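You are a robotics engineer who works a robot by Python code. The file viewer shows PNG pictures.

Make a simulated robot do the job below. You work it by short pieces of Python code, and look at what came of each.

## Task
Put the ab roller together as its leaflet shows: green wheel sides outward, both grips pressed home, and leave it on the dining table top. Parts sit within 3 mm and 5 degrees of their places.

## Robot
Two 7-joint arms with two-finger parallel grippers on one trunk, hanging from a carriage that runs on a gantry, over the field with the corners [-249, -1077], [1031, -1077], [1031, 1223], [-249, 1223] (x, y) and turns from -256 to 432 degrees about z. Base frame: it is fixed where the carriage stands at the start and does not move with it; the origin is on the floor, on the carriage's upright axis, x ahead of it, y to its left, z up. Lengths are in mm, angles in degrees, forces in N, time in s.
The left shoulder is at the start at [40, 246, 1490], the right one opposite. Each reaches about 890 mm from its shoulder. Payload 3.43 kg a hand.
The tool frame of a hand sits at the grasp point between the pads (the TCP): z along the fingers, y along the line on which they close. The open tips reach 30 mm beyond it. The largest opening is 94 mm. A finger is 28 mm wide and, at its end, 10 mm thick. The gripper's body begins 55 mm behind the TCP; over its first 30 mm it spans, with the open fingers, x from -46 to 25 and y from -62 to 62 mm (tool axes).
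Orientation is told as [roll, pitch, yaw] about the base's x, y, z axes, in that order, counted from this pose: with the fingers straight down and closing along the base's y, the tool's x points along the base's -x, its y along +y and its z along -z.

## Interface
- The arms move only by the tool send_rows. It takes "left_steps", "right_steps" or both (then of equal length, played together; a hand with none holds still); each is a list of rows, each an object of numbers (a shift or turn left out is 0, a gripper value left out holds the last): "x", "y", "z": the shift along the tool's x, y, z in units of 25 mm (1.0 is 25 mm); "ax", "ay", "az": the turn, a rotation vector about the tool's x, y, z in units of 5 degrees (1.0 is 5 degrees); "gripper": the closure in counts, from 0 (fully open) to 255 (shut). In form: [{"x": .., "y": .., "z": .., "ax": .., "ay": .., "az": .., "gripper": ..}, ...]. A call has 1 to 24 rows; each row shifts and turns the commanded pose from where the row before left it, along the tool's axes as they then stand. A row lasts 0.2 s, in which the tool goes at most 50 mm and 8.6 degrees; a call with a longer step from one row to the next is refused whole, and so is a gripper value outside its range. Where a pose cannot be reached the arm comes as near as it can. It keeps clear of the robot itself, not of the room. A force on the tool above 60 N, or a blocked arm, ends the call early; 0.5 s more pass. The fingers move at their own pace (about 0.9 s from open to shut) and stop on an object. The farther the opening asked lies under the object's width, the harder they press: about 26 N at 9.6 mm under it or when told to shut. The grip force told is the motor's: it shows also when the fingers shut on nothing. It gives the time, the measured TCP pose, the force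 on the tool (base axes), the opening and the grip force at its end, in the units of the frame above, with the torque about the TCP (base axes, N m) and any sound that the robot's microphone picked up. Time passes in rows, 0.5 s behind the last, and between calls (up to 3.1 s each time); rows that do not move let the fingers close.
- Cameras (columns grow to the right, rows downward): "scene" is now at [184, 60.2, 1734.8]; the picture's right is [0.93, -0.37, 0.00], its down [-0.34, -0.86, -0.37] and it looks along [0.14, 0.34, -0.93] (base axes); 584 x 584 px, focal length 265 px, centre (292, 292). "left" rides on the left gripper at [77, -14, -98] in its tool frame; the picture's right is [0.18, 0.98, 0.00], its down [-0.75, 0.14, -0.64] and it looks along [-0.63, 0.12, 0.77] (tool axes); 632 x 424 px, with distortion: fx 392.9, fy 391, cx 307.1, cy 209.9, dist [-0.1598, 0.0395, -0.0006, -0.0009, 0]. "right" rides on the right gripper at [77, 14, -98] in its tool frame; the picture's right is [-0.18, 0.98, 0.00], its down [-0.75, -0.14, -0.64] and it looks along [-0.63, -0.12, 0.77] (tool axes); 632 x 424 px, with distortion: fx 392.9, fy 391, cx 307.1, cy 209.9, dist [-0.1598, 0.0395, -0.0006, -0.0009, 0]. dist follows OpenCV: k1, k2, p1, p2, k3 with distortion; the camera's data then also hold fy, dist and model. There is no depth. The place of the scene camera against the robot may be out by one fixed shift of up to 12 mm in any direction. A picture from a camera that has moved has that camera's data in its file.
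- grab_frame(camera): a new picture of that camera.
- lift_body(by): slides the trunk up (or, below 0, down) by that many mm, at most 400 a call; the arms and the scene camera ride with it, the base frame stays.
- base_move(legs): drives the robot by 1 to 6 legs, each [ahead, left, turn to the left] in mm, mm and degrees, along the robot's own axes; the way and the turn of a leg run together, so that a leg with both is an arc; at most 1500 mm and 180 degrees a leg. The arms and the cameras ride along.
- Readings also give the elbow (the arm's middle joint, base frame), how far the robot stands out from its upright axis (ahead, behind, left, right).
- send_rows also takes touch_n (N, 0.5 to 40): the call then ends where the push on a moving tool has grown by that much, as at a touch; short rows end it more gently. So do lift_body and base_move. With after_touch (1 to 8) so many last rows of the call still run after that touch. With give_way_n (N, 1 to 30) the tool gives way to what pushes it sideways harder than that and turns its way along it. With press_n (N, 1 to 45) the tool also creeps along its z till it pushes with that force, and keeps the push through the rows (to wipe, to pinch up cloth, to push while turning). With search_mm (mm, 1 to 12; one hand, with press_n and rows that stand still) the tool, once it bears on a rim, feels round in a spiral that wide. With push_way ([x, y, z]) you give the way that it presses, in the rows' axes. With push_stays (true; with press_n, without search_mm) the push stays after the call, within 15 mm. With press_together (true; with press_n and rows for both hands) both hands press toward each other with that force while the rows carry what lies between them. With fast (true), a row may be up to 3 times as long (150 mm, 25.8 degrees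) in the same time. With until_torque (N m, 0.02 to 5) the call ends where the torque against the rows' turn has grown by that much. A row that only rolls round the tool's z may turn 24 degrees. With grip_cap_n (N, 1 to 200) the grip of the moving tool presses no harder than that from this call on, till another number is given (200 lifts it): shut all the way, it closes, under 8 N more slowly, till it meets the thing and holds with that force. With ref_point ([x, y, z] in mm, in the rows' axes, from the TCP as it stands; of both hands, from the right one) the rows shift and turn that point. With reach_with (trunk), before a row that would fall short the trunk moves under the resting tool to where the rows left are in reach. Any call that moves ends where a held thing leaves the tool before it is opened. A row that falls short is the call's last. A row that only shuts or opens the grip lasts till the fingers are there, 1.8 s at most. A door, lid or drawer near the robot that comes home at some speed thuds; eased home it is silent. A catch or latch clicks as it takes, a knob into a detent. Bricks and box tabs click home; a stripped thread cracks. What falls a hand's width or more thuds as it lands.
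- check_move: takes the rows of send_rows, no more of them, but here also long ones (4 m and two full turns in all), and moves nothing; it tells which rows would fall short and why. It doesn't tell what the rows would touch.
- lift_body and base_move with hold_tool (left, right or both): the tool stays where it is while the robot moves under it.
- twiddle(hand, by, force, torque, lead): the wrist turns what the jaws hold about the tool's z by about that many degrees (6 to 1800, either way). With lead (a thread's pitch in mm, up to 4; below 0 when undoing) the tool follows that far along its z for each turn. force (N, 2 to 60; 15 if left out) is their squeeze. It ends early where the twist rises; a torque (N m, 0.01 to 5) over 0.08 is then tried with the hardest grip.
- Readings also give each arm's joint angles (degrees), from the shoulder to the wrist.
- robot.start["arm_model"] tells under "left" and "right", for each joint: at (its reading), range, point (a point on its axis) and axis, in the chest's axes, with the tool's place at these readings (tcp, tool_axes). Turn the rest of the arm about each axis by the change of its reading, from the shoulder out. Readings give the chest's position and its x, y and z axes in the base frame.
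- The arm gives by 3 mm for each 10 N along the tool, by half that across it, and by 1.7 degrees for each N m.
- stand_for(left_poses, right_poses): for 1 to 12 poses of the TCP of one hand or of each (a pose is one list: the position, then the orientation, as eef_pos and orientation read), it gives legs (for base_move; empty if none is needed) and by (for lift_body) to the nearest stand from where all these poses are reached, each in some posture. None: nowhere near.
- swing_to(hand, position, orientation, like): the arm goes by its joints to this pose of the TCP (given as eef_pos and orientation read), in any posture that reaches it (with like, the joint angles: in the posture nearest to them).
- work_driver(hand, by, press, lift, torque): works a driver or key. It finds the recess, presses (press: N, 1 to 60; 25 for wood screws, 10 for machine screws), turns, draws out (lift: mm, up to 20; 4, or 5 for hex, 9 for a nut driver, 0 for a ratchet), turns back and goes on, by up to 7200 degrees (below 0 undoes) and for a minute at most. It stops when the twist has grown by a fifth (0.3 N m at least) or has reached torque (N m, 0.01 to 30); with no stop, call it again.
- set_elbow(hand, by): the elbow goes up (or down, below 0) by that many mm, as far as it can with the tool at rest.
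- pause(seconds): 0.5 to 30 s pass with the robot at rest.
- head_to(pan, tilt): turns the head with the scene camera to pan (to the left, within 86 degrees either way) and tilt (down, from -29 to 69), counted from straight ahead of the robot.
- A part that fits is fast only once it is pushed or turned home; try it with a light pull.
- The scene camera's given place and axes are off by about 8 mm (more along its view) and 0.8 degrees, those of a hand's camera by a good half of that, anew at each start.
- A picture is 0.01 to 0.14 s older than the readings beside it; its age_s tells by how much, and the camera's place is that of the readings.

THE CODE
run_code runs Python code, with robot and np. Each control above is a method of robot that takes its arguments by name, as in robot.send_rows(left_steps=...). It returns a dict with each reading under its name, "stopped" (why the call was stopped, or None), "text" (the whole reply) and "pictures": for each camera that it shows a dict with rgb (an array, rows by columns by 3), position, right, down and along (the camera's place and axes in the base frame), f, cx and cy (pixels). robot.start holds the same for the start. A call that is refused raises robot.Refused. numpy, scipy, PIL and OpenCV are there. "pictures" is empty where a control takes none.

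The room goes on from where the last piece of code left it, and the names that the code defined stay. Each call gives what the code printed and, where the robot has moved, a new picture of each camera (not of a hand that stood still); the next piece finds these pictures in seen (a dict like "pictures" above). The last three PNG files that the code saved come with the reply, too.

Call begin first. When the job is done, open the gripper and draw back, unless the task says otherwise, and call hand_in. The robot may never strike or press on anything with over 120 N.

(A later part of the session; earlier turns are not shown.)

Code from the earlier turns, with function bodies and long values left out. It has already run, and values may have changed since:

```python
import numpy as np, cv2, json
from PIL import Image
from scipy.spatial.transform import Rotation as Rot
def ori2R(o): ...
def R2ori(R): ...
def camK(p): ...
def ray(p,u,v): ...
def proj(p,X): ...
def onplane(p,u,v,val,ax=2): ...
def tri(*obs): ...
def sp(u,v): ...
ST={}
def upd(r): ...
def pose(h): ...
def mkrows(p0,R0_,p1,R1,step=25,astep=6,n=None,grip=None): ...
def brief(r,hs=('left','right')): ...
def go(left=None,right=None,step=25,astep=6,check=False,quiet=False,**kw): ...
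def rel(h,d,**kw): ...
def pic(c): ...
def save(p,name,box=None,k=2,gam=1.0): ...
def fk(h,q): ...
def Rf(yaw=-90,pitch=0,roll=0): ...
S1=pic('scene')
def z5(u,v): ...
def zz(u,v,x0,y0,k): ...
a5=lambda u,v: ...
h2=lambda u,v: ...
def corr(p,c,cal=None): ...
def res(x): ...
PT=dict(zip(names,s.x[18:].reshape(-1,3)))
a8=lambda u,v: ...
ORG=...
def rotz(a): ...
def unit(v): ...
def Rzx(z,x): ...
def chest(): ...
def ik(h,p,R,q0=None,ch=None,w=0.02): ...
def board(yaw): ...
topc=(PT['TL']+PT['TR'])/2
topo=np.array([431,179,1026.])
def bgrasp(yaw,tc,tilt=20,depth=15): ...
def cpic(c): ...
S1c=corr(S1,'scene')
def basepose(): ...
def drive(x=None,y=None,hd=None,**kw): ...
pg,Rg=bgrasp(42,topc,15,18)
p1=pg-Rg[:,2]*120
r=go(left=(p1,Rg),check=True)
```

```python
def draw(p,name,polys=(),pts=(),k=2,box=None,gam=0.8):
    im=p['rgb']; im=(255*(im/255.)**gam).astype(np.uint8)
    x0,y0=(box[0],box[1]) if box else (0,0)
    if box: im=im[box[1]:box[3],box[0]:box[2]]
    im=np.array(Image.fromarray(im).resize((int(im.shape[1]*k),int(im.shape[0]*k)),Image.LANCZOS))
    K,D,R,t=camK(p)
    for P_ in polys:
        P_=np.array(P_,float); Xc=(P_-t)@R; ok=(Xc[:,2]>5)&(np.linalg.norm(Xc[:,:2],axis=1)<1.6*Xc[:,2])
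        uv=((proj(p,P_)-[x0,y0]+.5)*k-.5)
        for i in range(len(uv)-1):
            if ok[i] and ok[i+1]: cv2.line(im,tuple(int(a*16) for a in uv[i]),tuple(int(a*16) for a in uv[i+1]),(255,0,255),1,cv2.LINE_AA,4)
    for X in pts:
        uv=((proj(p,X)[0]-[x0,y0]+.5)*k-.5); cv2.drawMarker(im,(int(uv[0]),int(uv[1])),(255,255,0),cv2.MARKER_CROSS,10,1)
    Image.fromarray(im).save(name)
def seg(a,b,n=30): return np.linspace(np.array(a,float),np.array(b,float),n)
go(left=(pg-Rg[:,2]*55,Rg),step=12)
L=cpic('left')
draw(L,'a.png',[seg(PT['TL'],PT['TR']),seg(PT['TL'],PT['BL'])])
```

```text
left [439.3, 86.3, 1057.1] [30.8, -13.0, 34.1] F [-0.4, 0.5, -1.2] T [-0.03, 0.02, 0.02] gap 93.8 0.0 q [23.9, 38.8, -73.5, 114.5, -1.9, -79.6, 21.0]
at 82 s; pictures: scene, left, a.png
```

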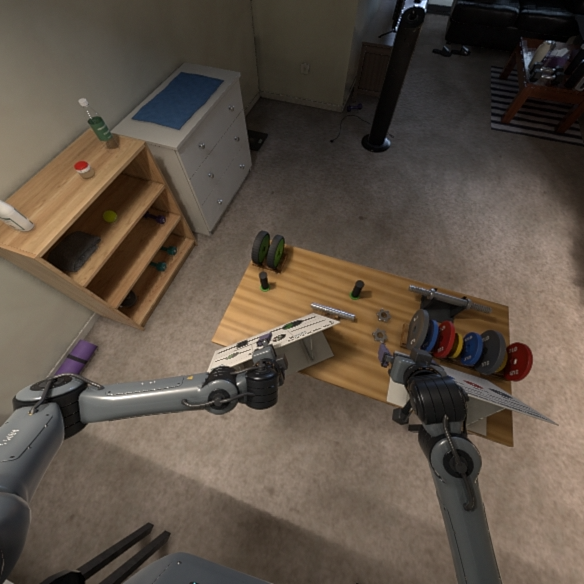

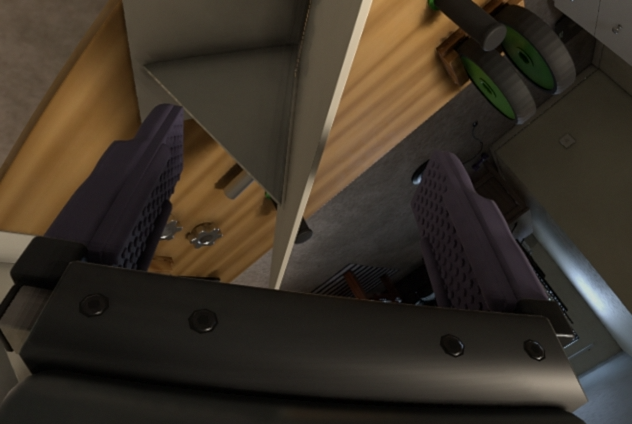

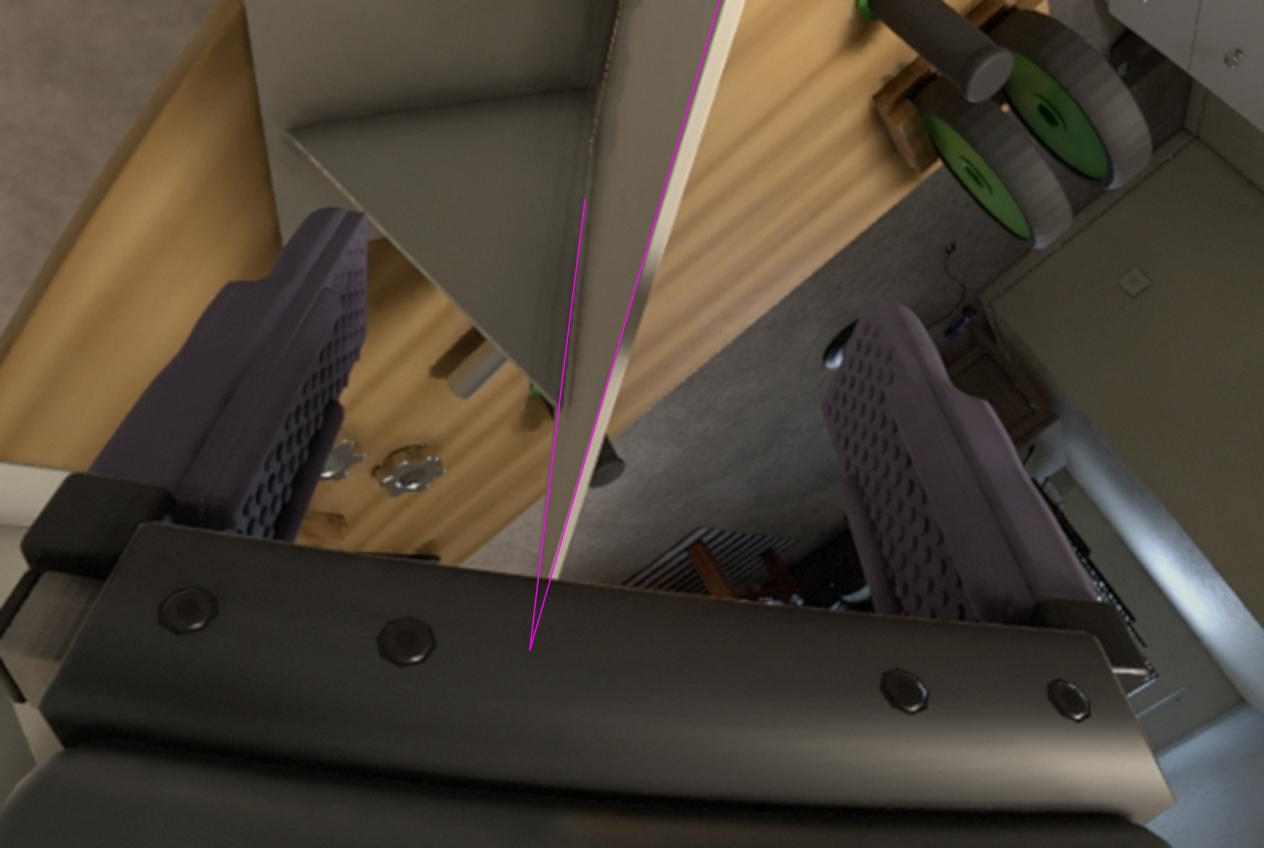

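```python
def grip(h,val,n=1,**kw):
    r=upd(robot.send_rows(**{h+'_steps':[{'gripper':val}]*n},**kw)); brief(r,[h]); return r
pg2=pg+Rg[:,1]*2
r=go(left=(pg2,Rg),step=8,touch_n=4)
if not r['stopped']:
    grip('left',190)
    grip('left',255,3)
```

```text
left [427.1, 117.4, 1011.7] [31.0, -12.7, 34.6] F [0.9, -0.4, -0.5] T [0.0, 0.01, 0.03] gap 93.8 0.1 q [24.9, 36.1, -73.8, 103.5, -1.6, -72.1, 20.5]
left [427.1, 117.4, 1011.7] [31.0, -12.7, 34.6] F [0.1, -0.2, -0.3] T [-0.03, 0.0, 0.02] gap 23.9 0.0 q [24.9, 36.1, -73.8, 103.5, -1.6, -72.1, 20.5]
left [426.7, 117.7, 1012.2] [31.0, -12.6, 34.5] F [-0.8, 0.2, 3.1] T [0.03, 0.1, -0.03] gap 7.3 25.7 q [25.0, 36.1, -74.0, 103.6, -1.6, -72.2, 20.5]
at 87 s; pictures: scene, left
```

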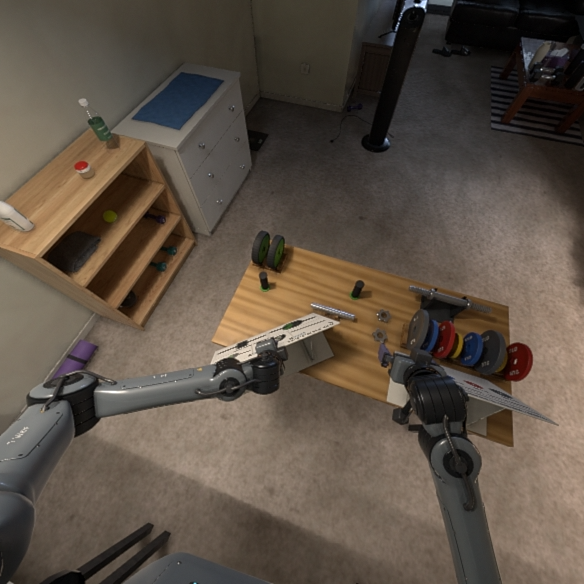

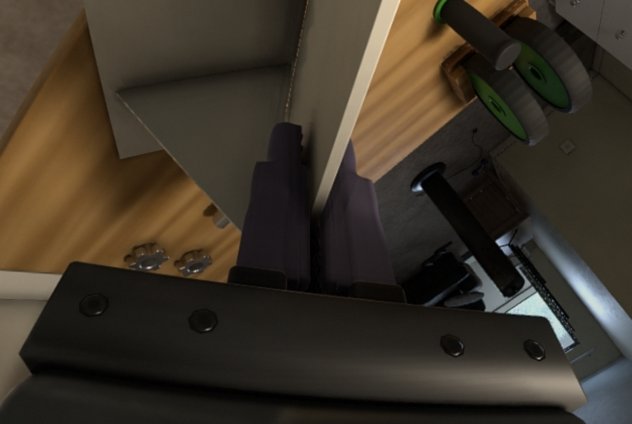

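```python
pA,RA=pose('left')
rel('left',[0,0,10],step=3)
r=upd(robot.pause(seconds=1));brief(r,['left'])
Rt=rotz(-37.7)
pB=topo+Rt@(pA-topc); pB[2]=pA[2]; RB=Rt@RA
print(pB)
go(left=([pB[0],pA[1]+25,pA[2]+10],RB),check=True)
S=cpic('scene');save(S,'a.png',(190,260,400,420),6)
```

```text
left [427.3, 117.1, 1020.2] [30.6, -12.7, 34.6] F [-0.1, -0.3, -3.0] T [-0.11, -0.11, 0.01] gap 7.3 25.7 q [23.6, 36.3, -71.3, 105.0, -3.4, -73.0, 20.2]
left [427.3, 117.3, 1020.3] [30.6, -12.7, 34.8] F [-0.4, 0.7, -2.9] T [-0.1, -0.05, 0.04] gap 7.3 26.2 q [23.7, 36.3, -71.2, 105.0, -3.4, -73.0, 20.2]
[ 428.2  191.2 1012.2]
every row is in reach
at 89 s; pictures: scene, left, a.png
```

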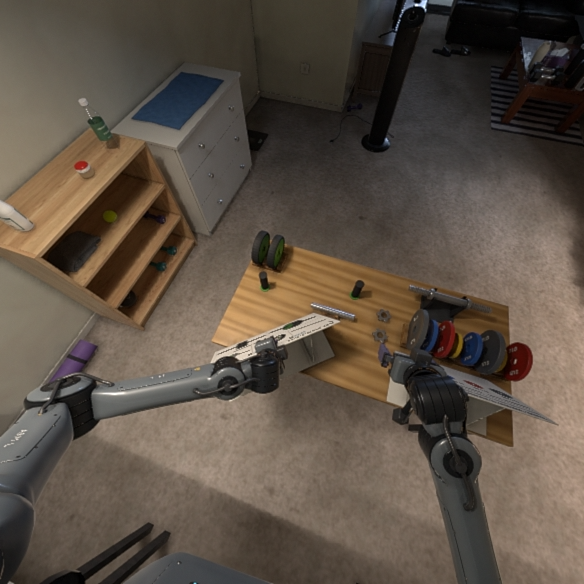

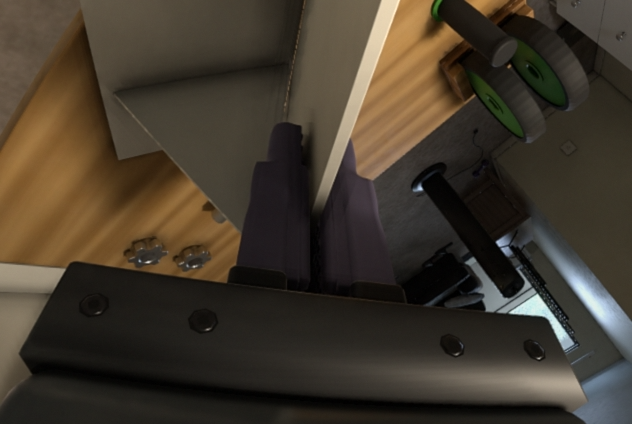

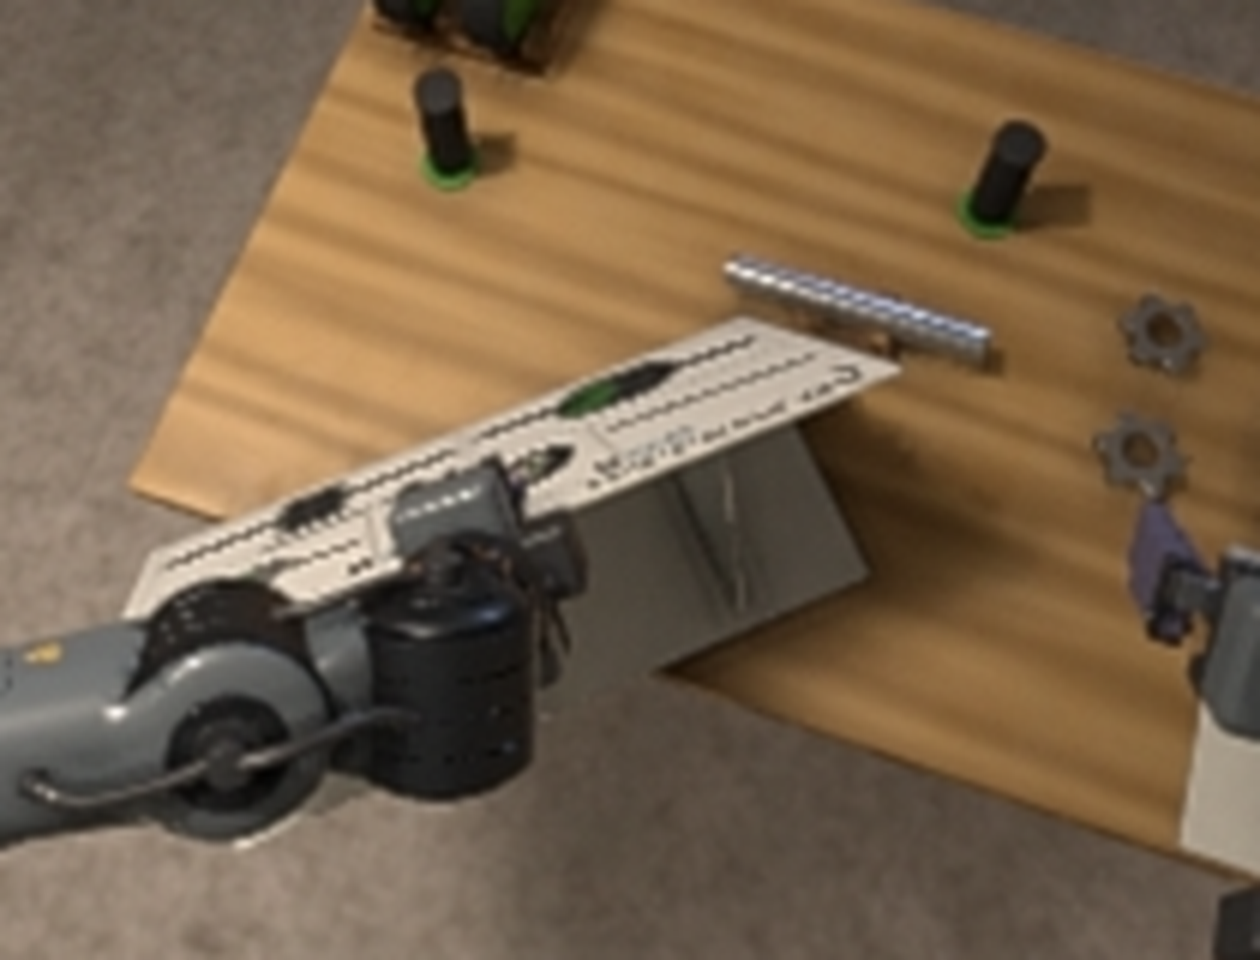

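```python
r=go(left=([pB[0],pA[1]+15,pA[2]+11],RB),astep=2)
if not r['stopped']:
    r=go(left=([pB[0],pB[1]-3,pA[2]+9],RB),step=5,touch_n=3)
S=cpic('scene')
draw(S,'a.png',[seg(ORG['BR'],ORG['BL']),seg(ORG['TR'],ORG['TL']),seg(ORG['backR'],ORG['backL']),seg(ORG['BL'],ORG['backL'])],k=6,box=(190,260,400,420))
```

```text
left [428.6, 132.4, 1024.5] [31.2, -12.2, -2.8] F [-0.4, -0.1, -2.6] T [-0.1, -0.02, 0.02] gap 7.3 25.9 q [28.8, 44.0, -70.0, 104.8, -22.4, -45.8, 5.3]
left [428.8, 188.7, 1020.7] [31.1, -12.9, -3.7] F [-0.1, -0.3, -3.0] T [-0.14, -0.02, -0.02] gap 7.3 26.0 q [33.0, 38.7, -67.2, 94.5, -27.8, -40.1, 5.0]
at 97 s; pictures: scene, left, a.png
```

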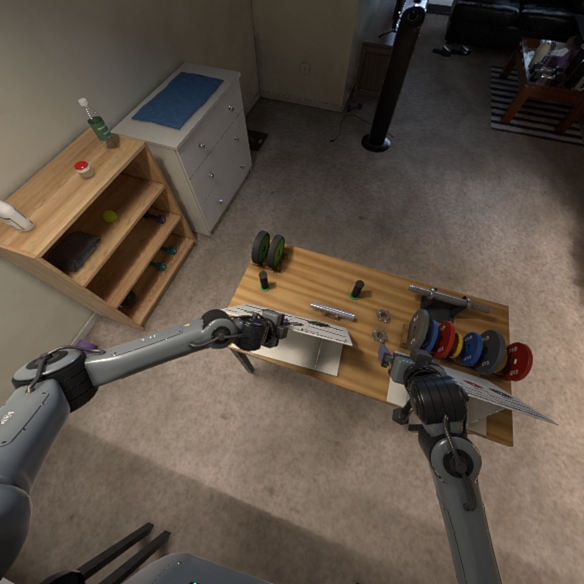

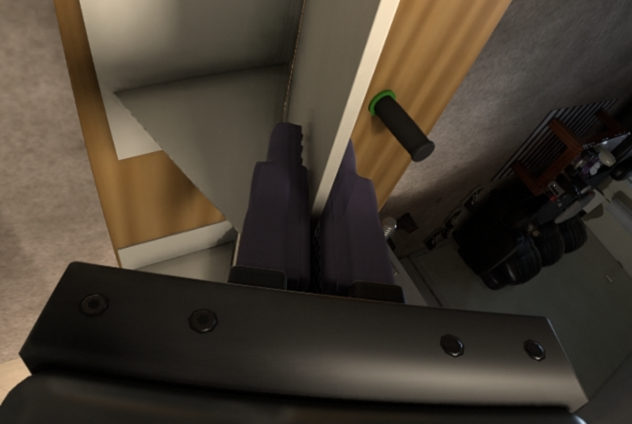

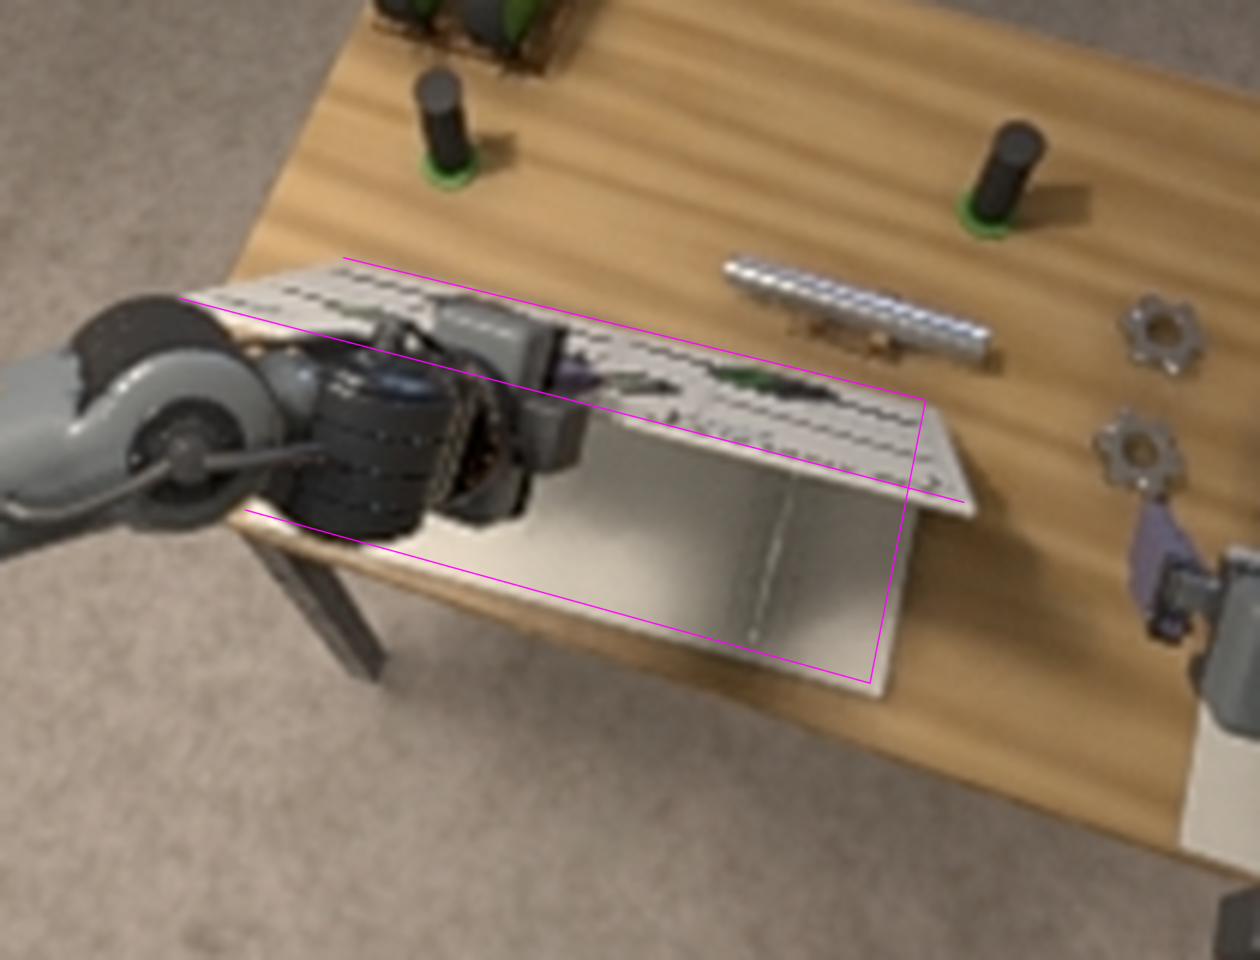

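```python
p,R=pose('left')
go(left=(p+[-4,4,-2],R),step=4)
rel('left',[0,0,-12],step=1.5,touch_n=3)
grip('left',190,2);grip('left',60,2)
p,R=pose('left')
go(left=(p-R[:,2]*120,R),step=15)
S=cpic('scene')
draw(S,'a.png',[seg(ORG['BR'],ORG['BL']),seg(ORG['TR'],ORG['TL']),seg(ORG['backR'],ORG['backL']),seg(ORG['BL'],ORG['backL'])],k=6,box=(190,260,400,420))
```

```text
left [424.0, 192.6, 1019.1] [31.1, -12.9, -3.7] F [0.7, 0.4, -3.0] T [-0.14, 0.06, 0.0] gap 7.3 25.7 q [33.2, 38.7, -67.0, 93.5, -27.8, -39.2, 4.6]
left [423.9, 191.9, 1012.0] [31.1, -12.6, -3.7] F [-0.8, -0.4, -2.6] T [-0.16, 0.09, 0.03] gap 7.3 26.2 q [32.9, 38.3, -67.5, 92.6, -26.7, -39.0, 3.7]
  !! stopped in row 6 (left hand): the force on the tool changed by as much as was asked; the commanded pose now lies on the row's line, as far along as the tool got ["stopped in row 6 (left hand): the force on the tool changed by as much as was asked; the commanded pose now lies on the row's line, as far along as the tool got"]
left [424.0, 191.9, 1012.1] [31.1, -12.6, -3.7] F [0.8, 0.0, -0.5] T [0.04, 0.01, 0.0] gap 24.0 0.0 q [32.9, 38.3, -67.5, 92.6, -26.7, -39.0, 3.7]
left [424.0, 191.8, 1011.9] [31.1, -12.6, -3.7] F [0.4, 0.1, 0.4] T [0.03, -0.01, -0.03] gap 72.0 0.1 q [32.9, 38.3, -67.5, 92.6, -26.7, -39.0, 3.7]
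left [398.0, 132.0, 1112.8] [31.2, -12.6, -3.7] F [-0.4, 0.3, -0.4] T [0.01, 0.02, 0.0] gap 72.0 0.1 q [31.9, 51.2, -59.9, 117.1, -43.6, -45.5, 20.8]
at 103 s; pictures: scene, left, a.png
```

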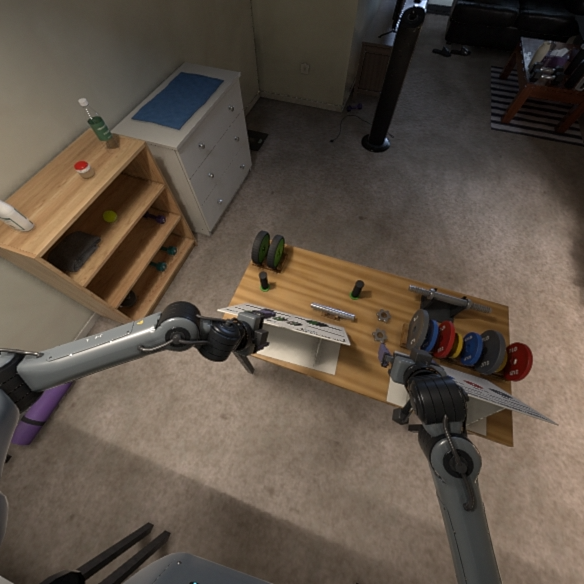

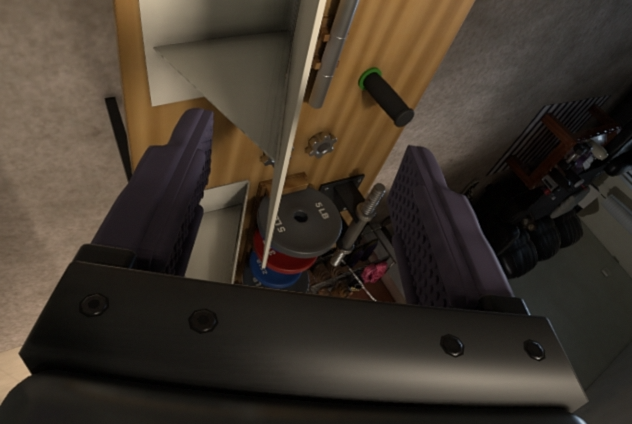

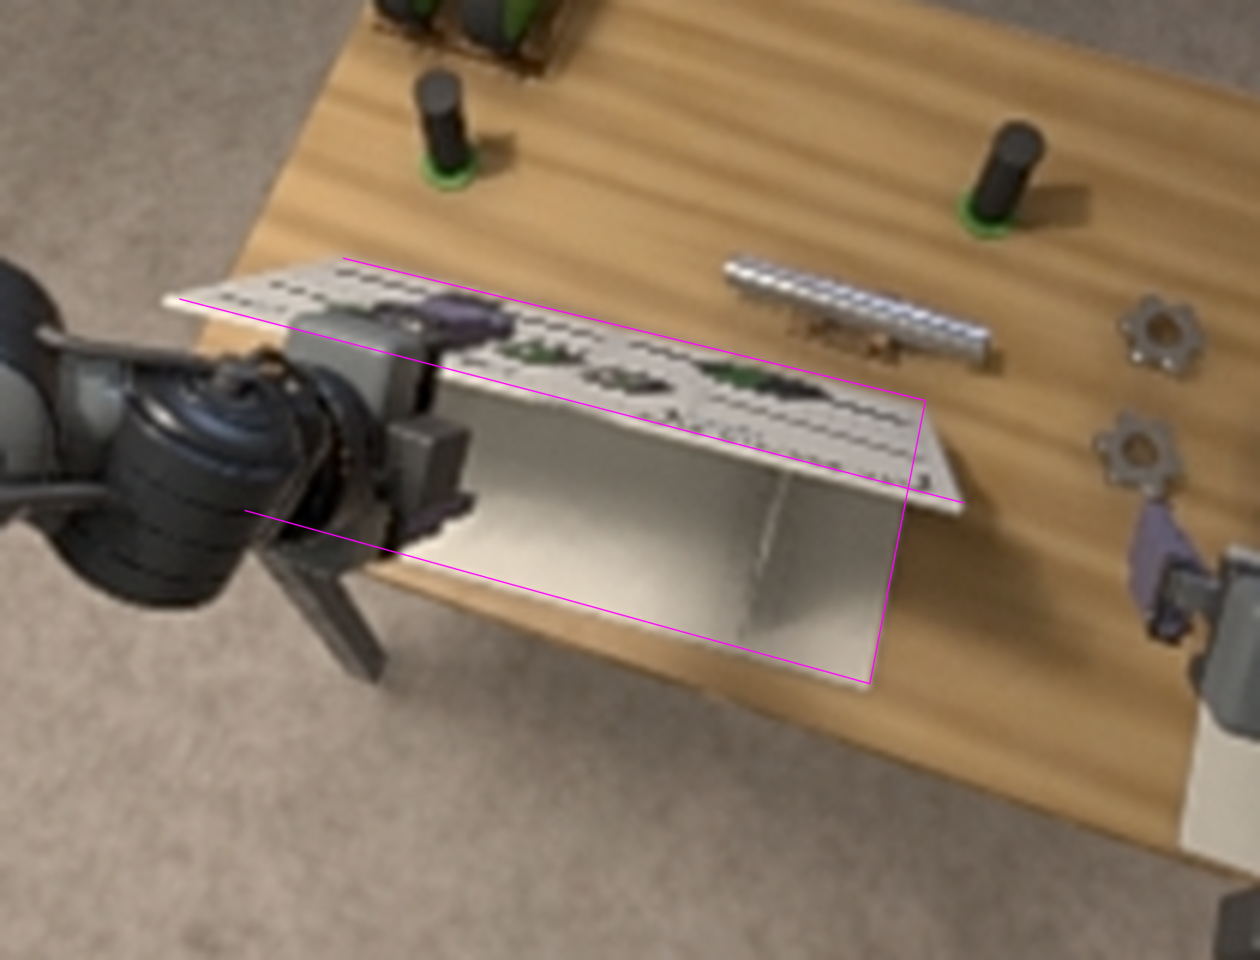

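```python
def travel(h):
    c,Rc=chest(); hd=basepose()[1]
    return (c+Rc@np.array([435,240 if h=='left' else -205,-375]),ori2R([0,-35,hd]))
p,R=pose('left')
r=go(left=(p+[0,0,45],R),check=True)
if 'every row' in r['text']: go(left=(p+[0,0,45],R))
r=go(left=travel('left'),check=True)
if 'every row' in r['text']: go(left=travel('left'),grip_cap_n=200)
grip('left',0)
print(ST['left_elbow'],ST['stands out'])
```

```text
every row is in reach
left [396.0, 132.9, 1158.7] [31.2, -12.6, -3.7] F [-0.8, -0.2, 0.4] T [-0.02, -0.01, 0.0] gap 72.0 0.0 q [36.1, 51.7, -56.3, 121.8, -56.2, -44.8, 31.9]
every row is in reach
left [317.8, 114.2, 1156.2] [-0.3, -34.6, 94.7] F [-1.2, 0.1, -0.5] T [0.0, -0.02, 0.01] gap 72.0 0.0 q [21.0, 53.8, -40.8, 125.7, -62.5, -60.2, 119.6]
left [317.9, 115.2, 1157.5] [-0.4, -34.6, 94.8] F [0.0, -0.4, 0.8] T [-0.02, 0.0, 0.01] gap 93.8 0.0 q [21.0, 53.6, -40.8, 125.6, -62.7, -60.3, 119.7]
[72.8, -200.2, 1342.6] [476.0, 94.0, 589.0, 409.0]
at 108 s; pictures: scene, left
```

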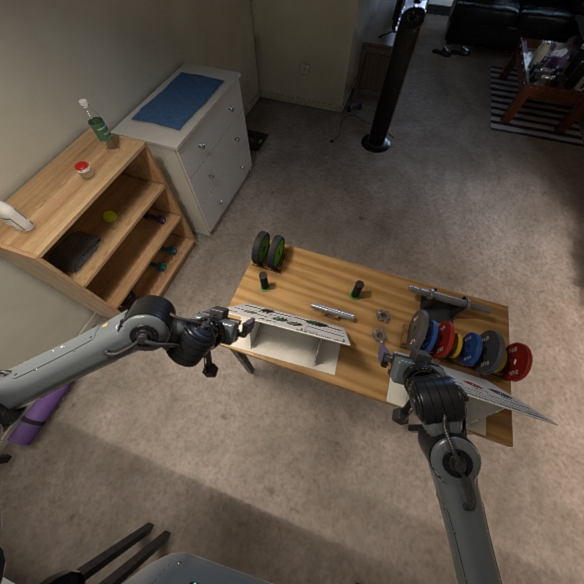

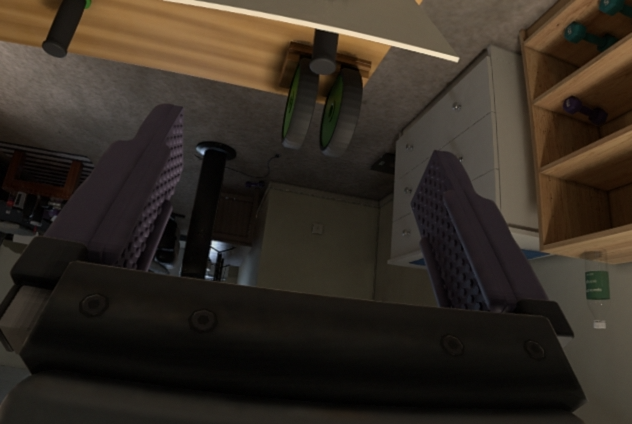

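```python
r=upd(robot.set_elbow(hand='left',by=-135));brief(r,['left']);print(ST['left_elbow'],ST['stands out'])
if ST['stands out'][2]<450 and ST['left_eef_pos'][2]>1140:
    drive(590,-340,0); drive(-100,-340); drive(-100,0,-90); 
    robot.head_to(pan=80,tilt=60)
```

```text
left [317.8, 115.3, 1157.5] [-0.4, -34.6, 94.8] F [0.2, 0.7, -0.6] T [0.01, 0.02, 0.03] gap 93.8 0.1 q [-4.4, 17.7, 1.3, 125.0, -71.3, -74.4, 81.3]
[235.9, -281.9, 1212.5] [476.0, 94.0, 416.0, 408.0]
base (array([ 590.1, -339.3]), np.float64(1.6961380836388544)) [1017.6, -88.4, 1157.0] [1041.6, -524.3, 1159.8]
base (array([-101.5, -346.3]), np.float64(2.567699998296563)) [321.2, -87.8, 1156.9] [353.2, -525.4, 1159.4]
base (array([-101.3,    2.9]), np.float64(-89.63331201757484)) [139.9, -431.8, 1156.9] [-299.1, -444.8, 1159.5]
at 128 s; pictures: scene, right, left
```

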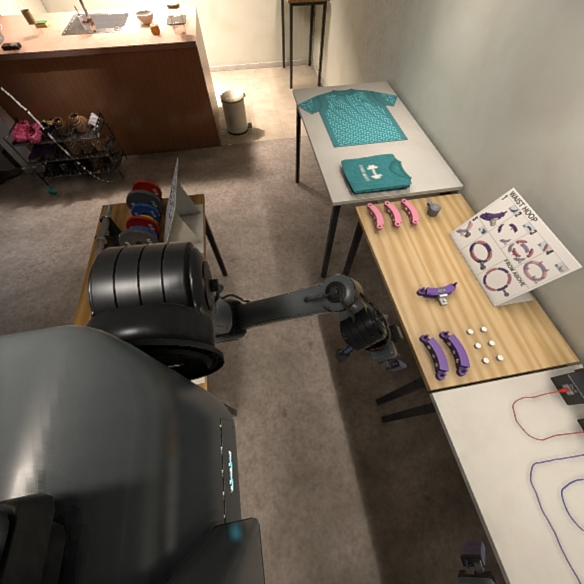

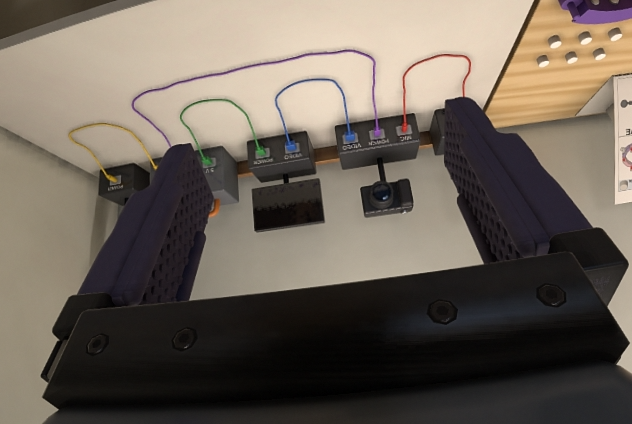

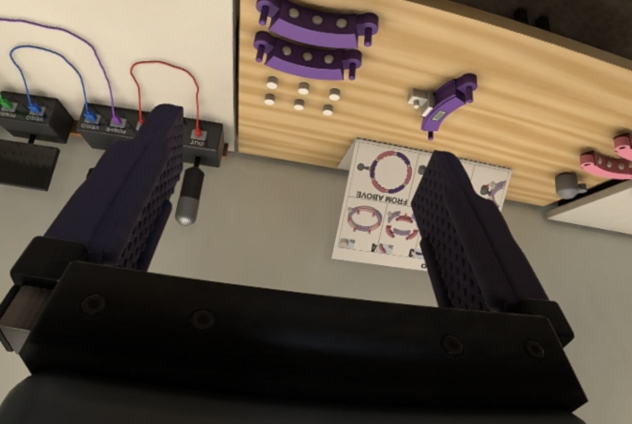

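```python
drive(-110,1000); drive(400,1000,-90)
robot.head_to(pan=0,tilt=62)
p,R=travel('left')
try:
    r=upd(robot.swing_to(hand='left',position=list(map(float,p)),orientation=list(map(float,R2ori(R))),like=[-12,10,-8,127,0,-78,10]));brief(r,['left'])
except Exception as e: print(e)
S4=cpic('scene');save(S4,'a.png',(170,200,430,410),5)
```

```text
base (array([-100.1,  997.7]), np.float64(-90.77352338180398)) [133.4, 559.4, 1156.4] [-305.6, 553.4, 1158.9]
base (array([ 406.4, 1002.4]), np.float64(-90.0572957604145)) [644.0, 567.2, 1157.4] [206.9, 557.0, 1160.5]
left [645.9, 566.0, 1158.4] [-0.1, -35.2, -90.0] F [0.1, 0.1, -0.4] T [0.03, -0.03, 0.0] gap 93.8 0.0 q [-14.9, 3.5, -0.7, 128.4, -8.2, -78.2, 11.3]
at 141 s; pictures: scene, right, left, a.png
```

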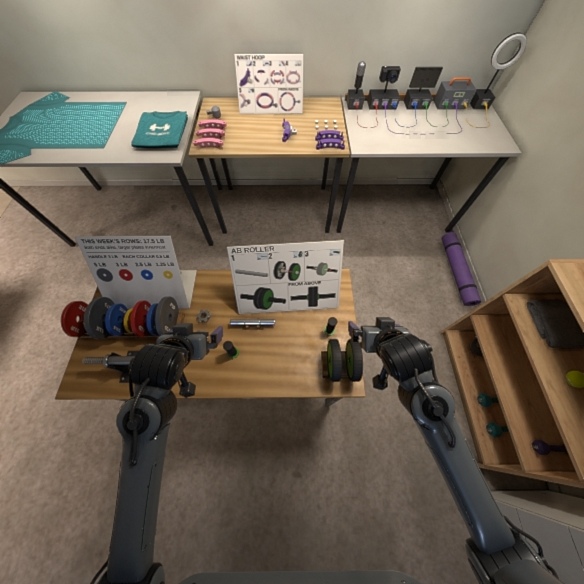

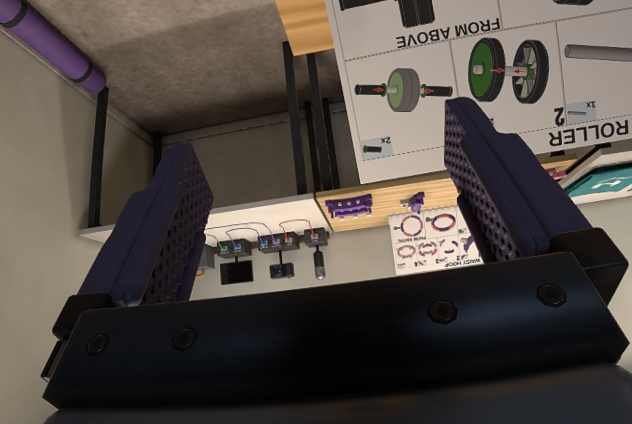

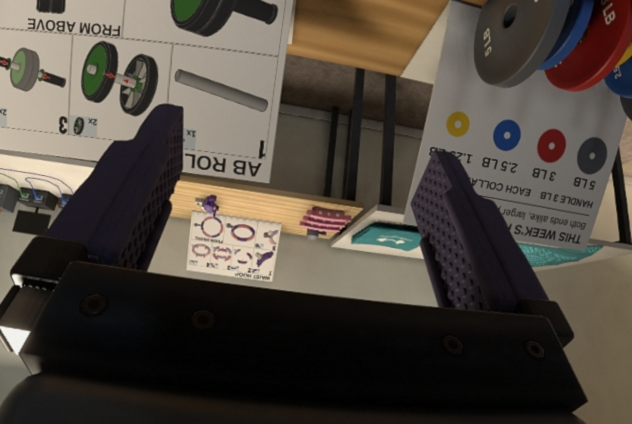

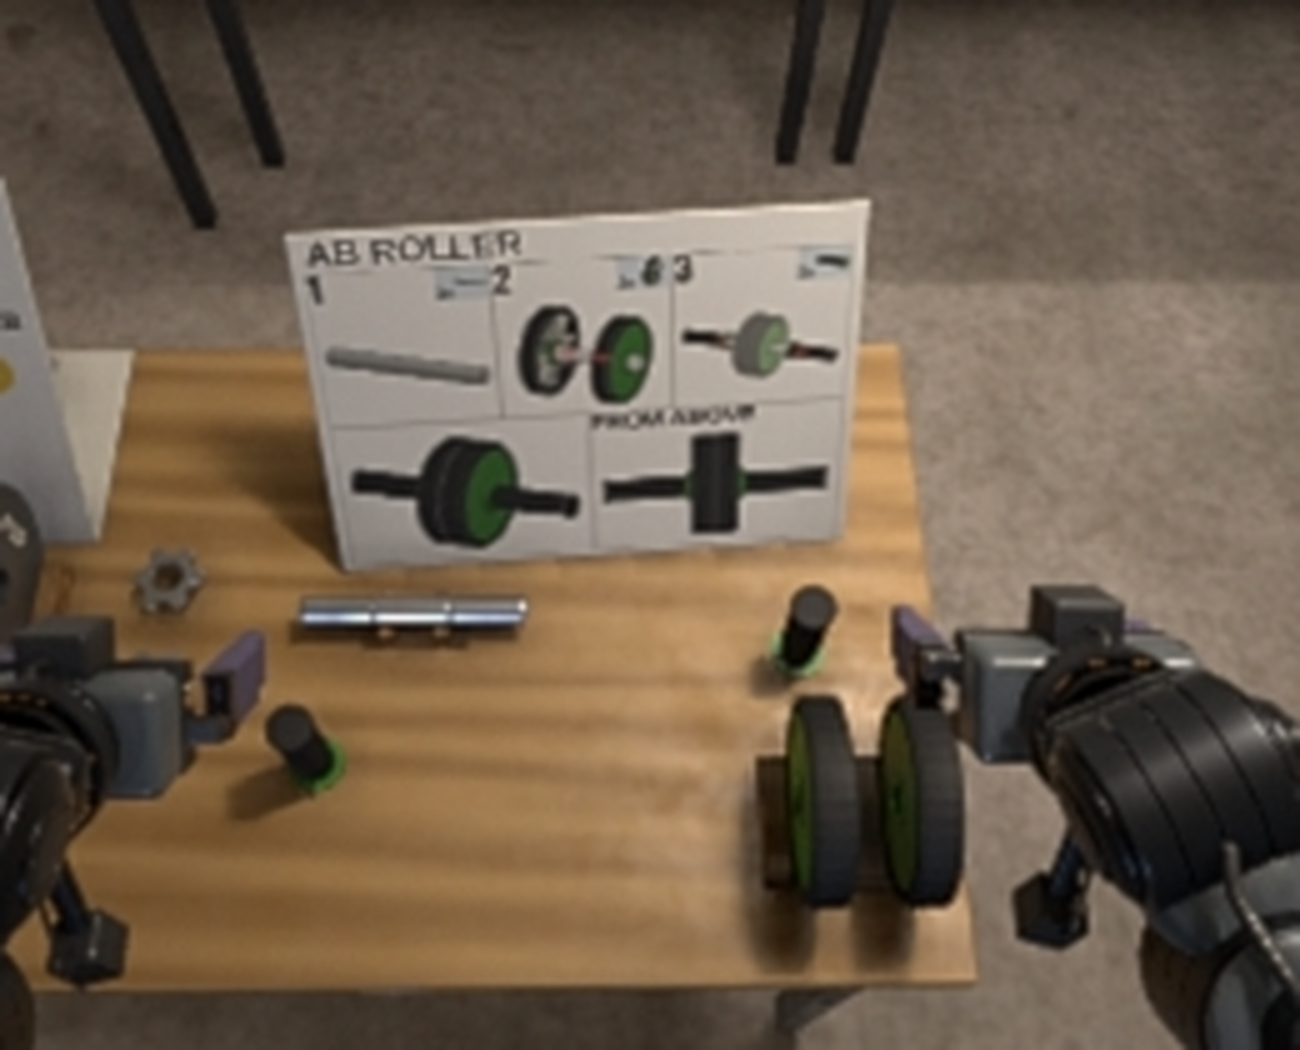

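```python
from scipy.spatial import cKDTree
def boxpts(lo,hi,s=8):
    ax=[np.linspace(a,b,max(2,int((b-a)/s)+1)) for a,b in zip(lo,hi)]
    G=np.stack(np.meshgrid(*ax,indexing='ij'),-1).reshape(-1,3)
    m=((np.abs(G-lo)<1e-6)|(np.abs(G-hi)<1e-6)).any(1);return G[m]
def cylpts(a,b,r,s=8):
    a=np.array(a,float);b=np.array(b,float);z=unit(b-a);x=unit(np.cross(z,[.3,.5,.81]));y=np.cross(z,x);o=[]
    def ring(c,rr):
        t=np.linspace(0,2*np.pi,max(4,int(2*np.pi*rr/s)),endpoint=False);return c+rr*(np.outer(np.cos(t),x)+np.outer(np.sin(t),y))
    for u in np.linspace(0,1,max(2,int(np.linalg.norm(b-a)/s)+1)): o.append(ring(a+(b-a)*u,r))
    for rr in np.arange(0,r,s): o+= [ring(a,rr),ring(b,rr)]
    return np.vstack(o)
def quad(a,b,c,d,s=8):
    a,b,c,d=map(lambda v:np.array(v,float),(a,b,c,d))
    return np.vstack([seg(a+(d-a)*u,b+(c-b)*u,int(np.linalg.norm(b-a)/s)) for u in np.linspace(0,1,int(np.linalg.norm(d-a)/s))])
print('collars',onplane(S4,204.5,316.5,775),'bar',onplane(S1c,88,394,870),onplane(S1c,188,394,870),'plate',onplane(S1c,180,350,860))
OB={'table':quad([142,117,762],[1265,117,762],[1265,660,762],[142,660,762],10),
 'leaflet':quad(ORG['BR'],ORG['BL'],ORG['TL'],ORG['TR']),
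 'sign':quad([842,313,762],[1200,313,762],[1200,153,1043],[842,153,1043]),
 'plates':boxpts([835,320,762],[1260,510,950]),'bar':boxpts([810,520,762],[1200,640,900]),
 'collars':boxpts([725,290,762],[800,430,790]),
 'g1':cylpts([258,416,762],[258,416,870],17),'g2':cylpts([637,503,762],[637,503,870],17),
 'axle':cylpts([485,388,790],[680,388,790],12),
 'wA':cylpts([245,560,855],[278,560,855],88),'wB':cylpts([180,560,855],[213,560,855],88),'rack':boxpts([155,500,762],[300,620,792])}
def handpts(h,gap):
    g=gap/2;cy=-14 if h=='left' else 14
    return {'fing':np.vstack([boxpts([-14,g,0],[14,g+11,30],6),boxpts([-14,-g-11,0],[14,-g,30],6),boxpts([-14,g,-55],[14,g+20,0],6),boxpts([-14,-g-20,-55],[14,-g,0],6)]),
     'body':np.vstack([boxpts([-46,-64,-85],[25,64,-55]),boxpts([-62,-55,-135],[40,55,-85]),cylpts([0,0,-135],[0,0,-240],58)]),
     'cam':boxpts([55,cy-24,-125],[102,cy+24,-78])}
def clear(h,p,R,gap=94,skip=(),q=None):
    out={}
    parts={k:v@R.T+p for k,v in handpts(h,gap).items()}
    if q is not None:
        c,Rc=chest();pts=fk(h,q)[2]@Rc.T+c
        parts['arm']=np.vstack([cylpts(pts[3],pts[4],55,14),cylpts(pts[4],pts[5],62,14)])
    for n,P_ in OB.items():
        if n in skip: continue
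        t=cKDTree(P_)
        for k,v in parts.items():
            d=t.query(v,distance_upper_bound=60)[0].min()
            if d<60: out[(n,k)]=d
    return out
def pathclear(h,p1,R1,gap=None,skip=(),n=8):
    p0,Ra=pose(h);rv=Rot.from_matrix(Ra.T@R1).as_rotvec();o={};gap=ST[h+'_finger_gap'] if gap is None else gap
    for u in np.linspace(0,1,n+1)[1:]:
        for k,d in clear(h,p0+(np.array(p1)-p0)*u,Ra@Rot.from_rotvec(rv*u).as_matrix(),gap,skip).items(): o[k]=min(o.get(k,99),round(d))
    return o
def safe(h,p,R,mind=15,skip=(),**kw):
    p=np.array(p,float)
    o=pathclear(h,p,R,skip=skip)
    if o: print('clear',o)
    if o and min(o.values())<mind: print('TOO NEAR, not moved'); return None
    r=go(**{h:(p,R)},check=True)
    if 'every row' not in r['text']: return None
    return go(**{h:(p,R)},**kw)
r=upd(robot.lift_body(by=-110));print(r['stopped'],r['chest position'])
safe('left',[610,500,960],Rf(pitch=0))
safe('right',[235,600,1010],Rf(pitch=-3))
```

```text
collars [767.6  356.89 775.  ] bar [1124.04  560.18  870.  ] [777.78 559.38 870.  ] plate [855.06 387.48 860.  ]
None [406.8, 1002.2, 1424.6]
every row is in reach
left [611.3, 500.2, 958.9] [0.2, 0.1, -90.0] F [0.1, -0.9, 0.2] T [0.01, 0.0, 0.02] gap 93.8 0.0 q [12.8, -1.4, -4.3, 89.7, -2.0, -102.6, 6.5]
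clear {('wA', 'fing'): 40, ('wB', 'fing'): 40}
every row is in reach
right [236.4, 600.6, 1011.1] [0.1, -3.1, -90.0] F [0.2, 0.4, 0.4] T [-0.01, -0.01, -0.03] gap 93.7 0.1 q [65.2, 39.5, -86.0, 109.6, -83.5, -24.8, 157.7]
at 149 s; pictures: scene, right, left
```

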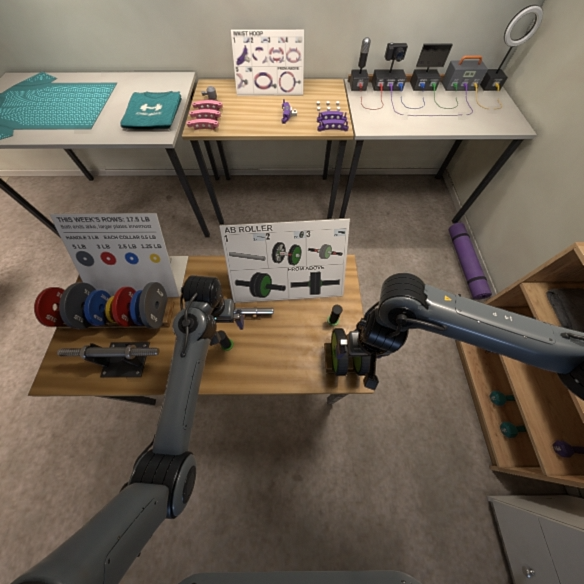

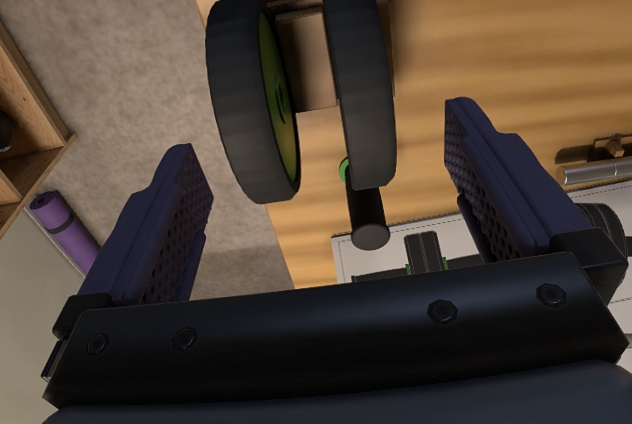

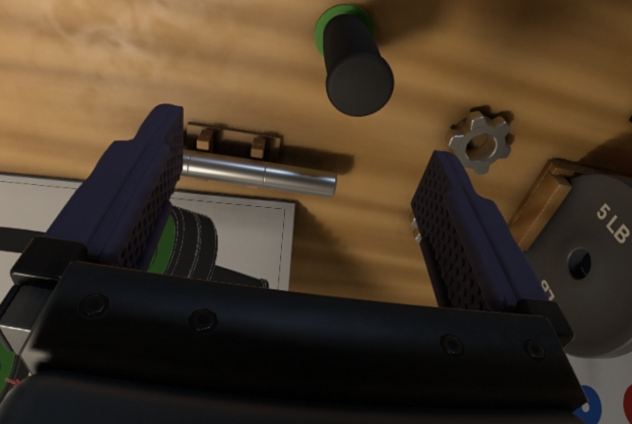

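```python
VIEW={'left':[],'right':[]}
def keep(h):
    p=pic(h);p=dict(p);p['tcp']=pose(h);VIEW[h].append(p);return len(VIEW[h])-1
keep('left');keep('right')
save(VIEW['left'][0],'a.png',(150,0,450,230),4,0.8)
r=upd(robot.lift_body(by=110));print(r['stopped'],r['chest position'])
def swing(h,p,R,like):
    try:
        r=upd(robot.swing_to(hand=h,position=list(map(float,p)),orientation=list(map(float,R2ori(R))),like=list(map(float,like))));brief(r,[h]);return r
    except Exception as e: print('REFUSED',e)
swing('right',[220,620,1110],Rf(pitch=-30),[-20,15,-15,125,0,-78,15])
ch=(np.array([400,880,1540.]),rotz(-90))
for nm,h,p,R in [('wA','right',[262,560,915],Rf()),('wB','right',[197,560,915],Rf()),('g1','right',[258,416,830],Rf()),('g2','left',[637,503,830],Rf()),('ax','left',[665,388,800],Rf(yaw=-180)),('ax','left',[665,388,800],Rf(yaw=0))]:
    print(nm,ik(h,p,R,q0=[0,15,0,70,0,-65,0],ch=ch)[:2])
```

```text
None [406.7, 1002.7, 1533.6]
right [219.1, 621.2, 1109.7] [0.2, -30.2, -90.3] F [0.4, 0.1, -0.1] T [-0.01, -0.01, -0.03] gap 93.7 0.1 q [-15.3, 25.6, -25.1, 128.0, 6.7, -77.1, 28.9]
wA (array([-13.,   3., -21.,  93.,  10., -79.,  12.]), 0.0)
wB (array([-16.,   2.,  -9.,  95.,   3., -79.,   6.]), 0.0)
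g1 (array([ 19.,  -6., -10.,  40.,   5., -59.,   7.]), 0.0)
g2 (array([ -1.,   1.,  -2.,  67.,  -1., -65.,   3.]), 0.0)
ax (array([ 34.,   1.,   2.,  10.,  -0., -43., -92.]), 8.4)
ax (array([ 34.,   1.,   2.,  10.,   0., -43.,  87.]), 8.4)
at 154 s; pictures: scene, right, left, a.png
```

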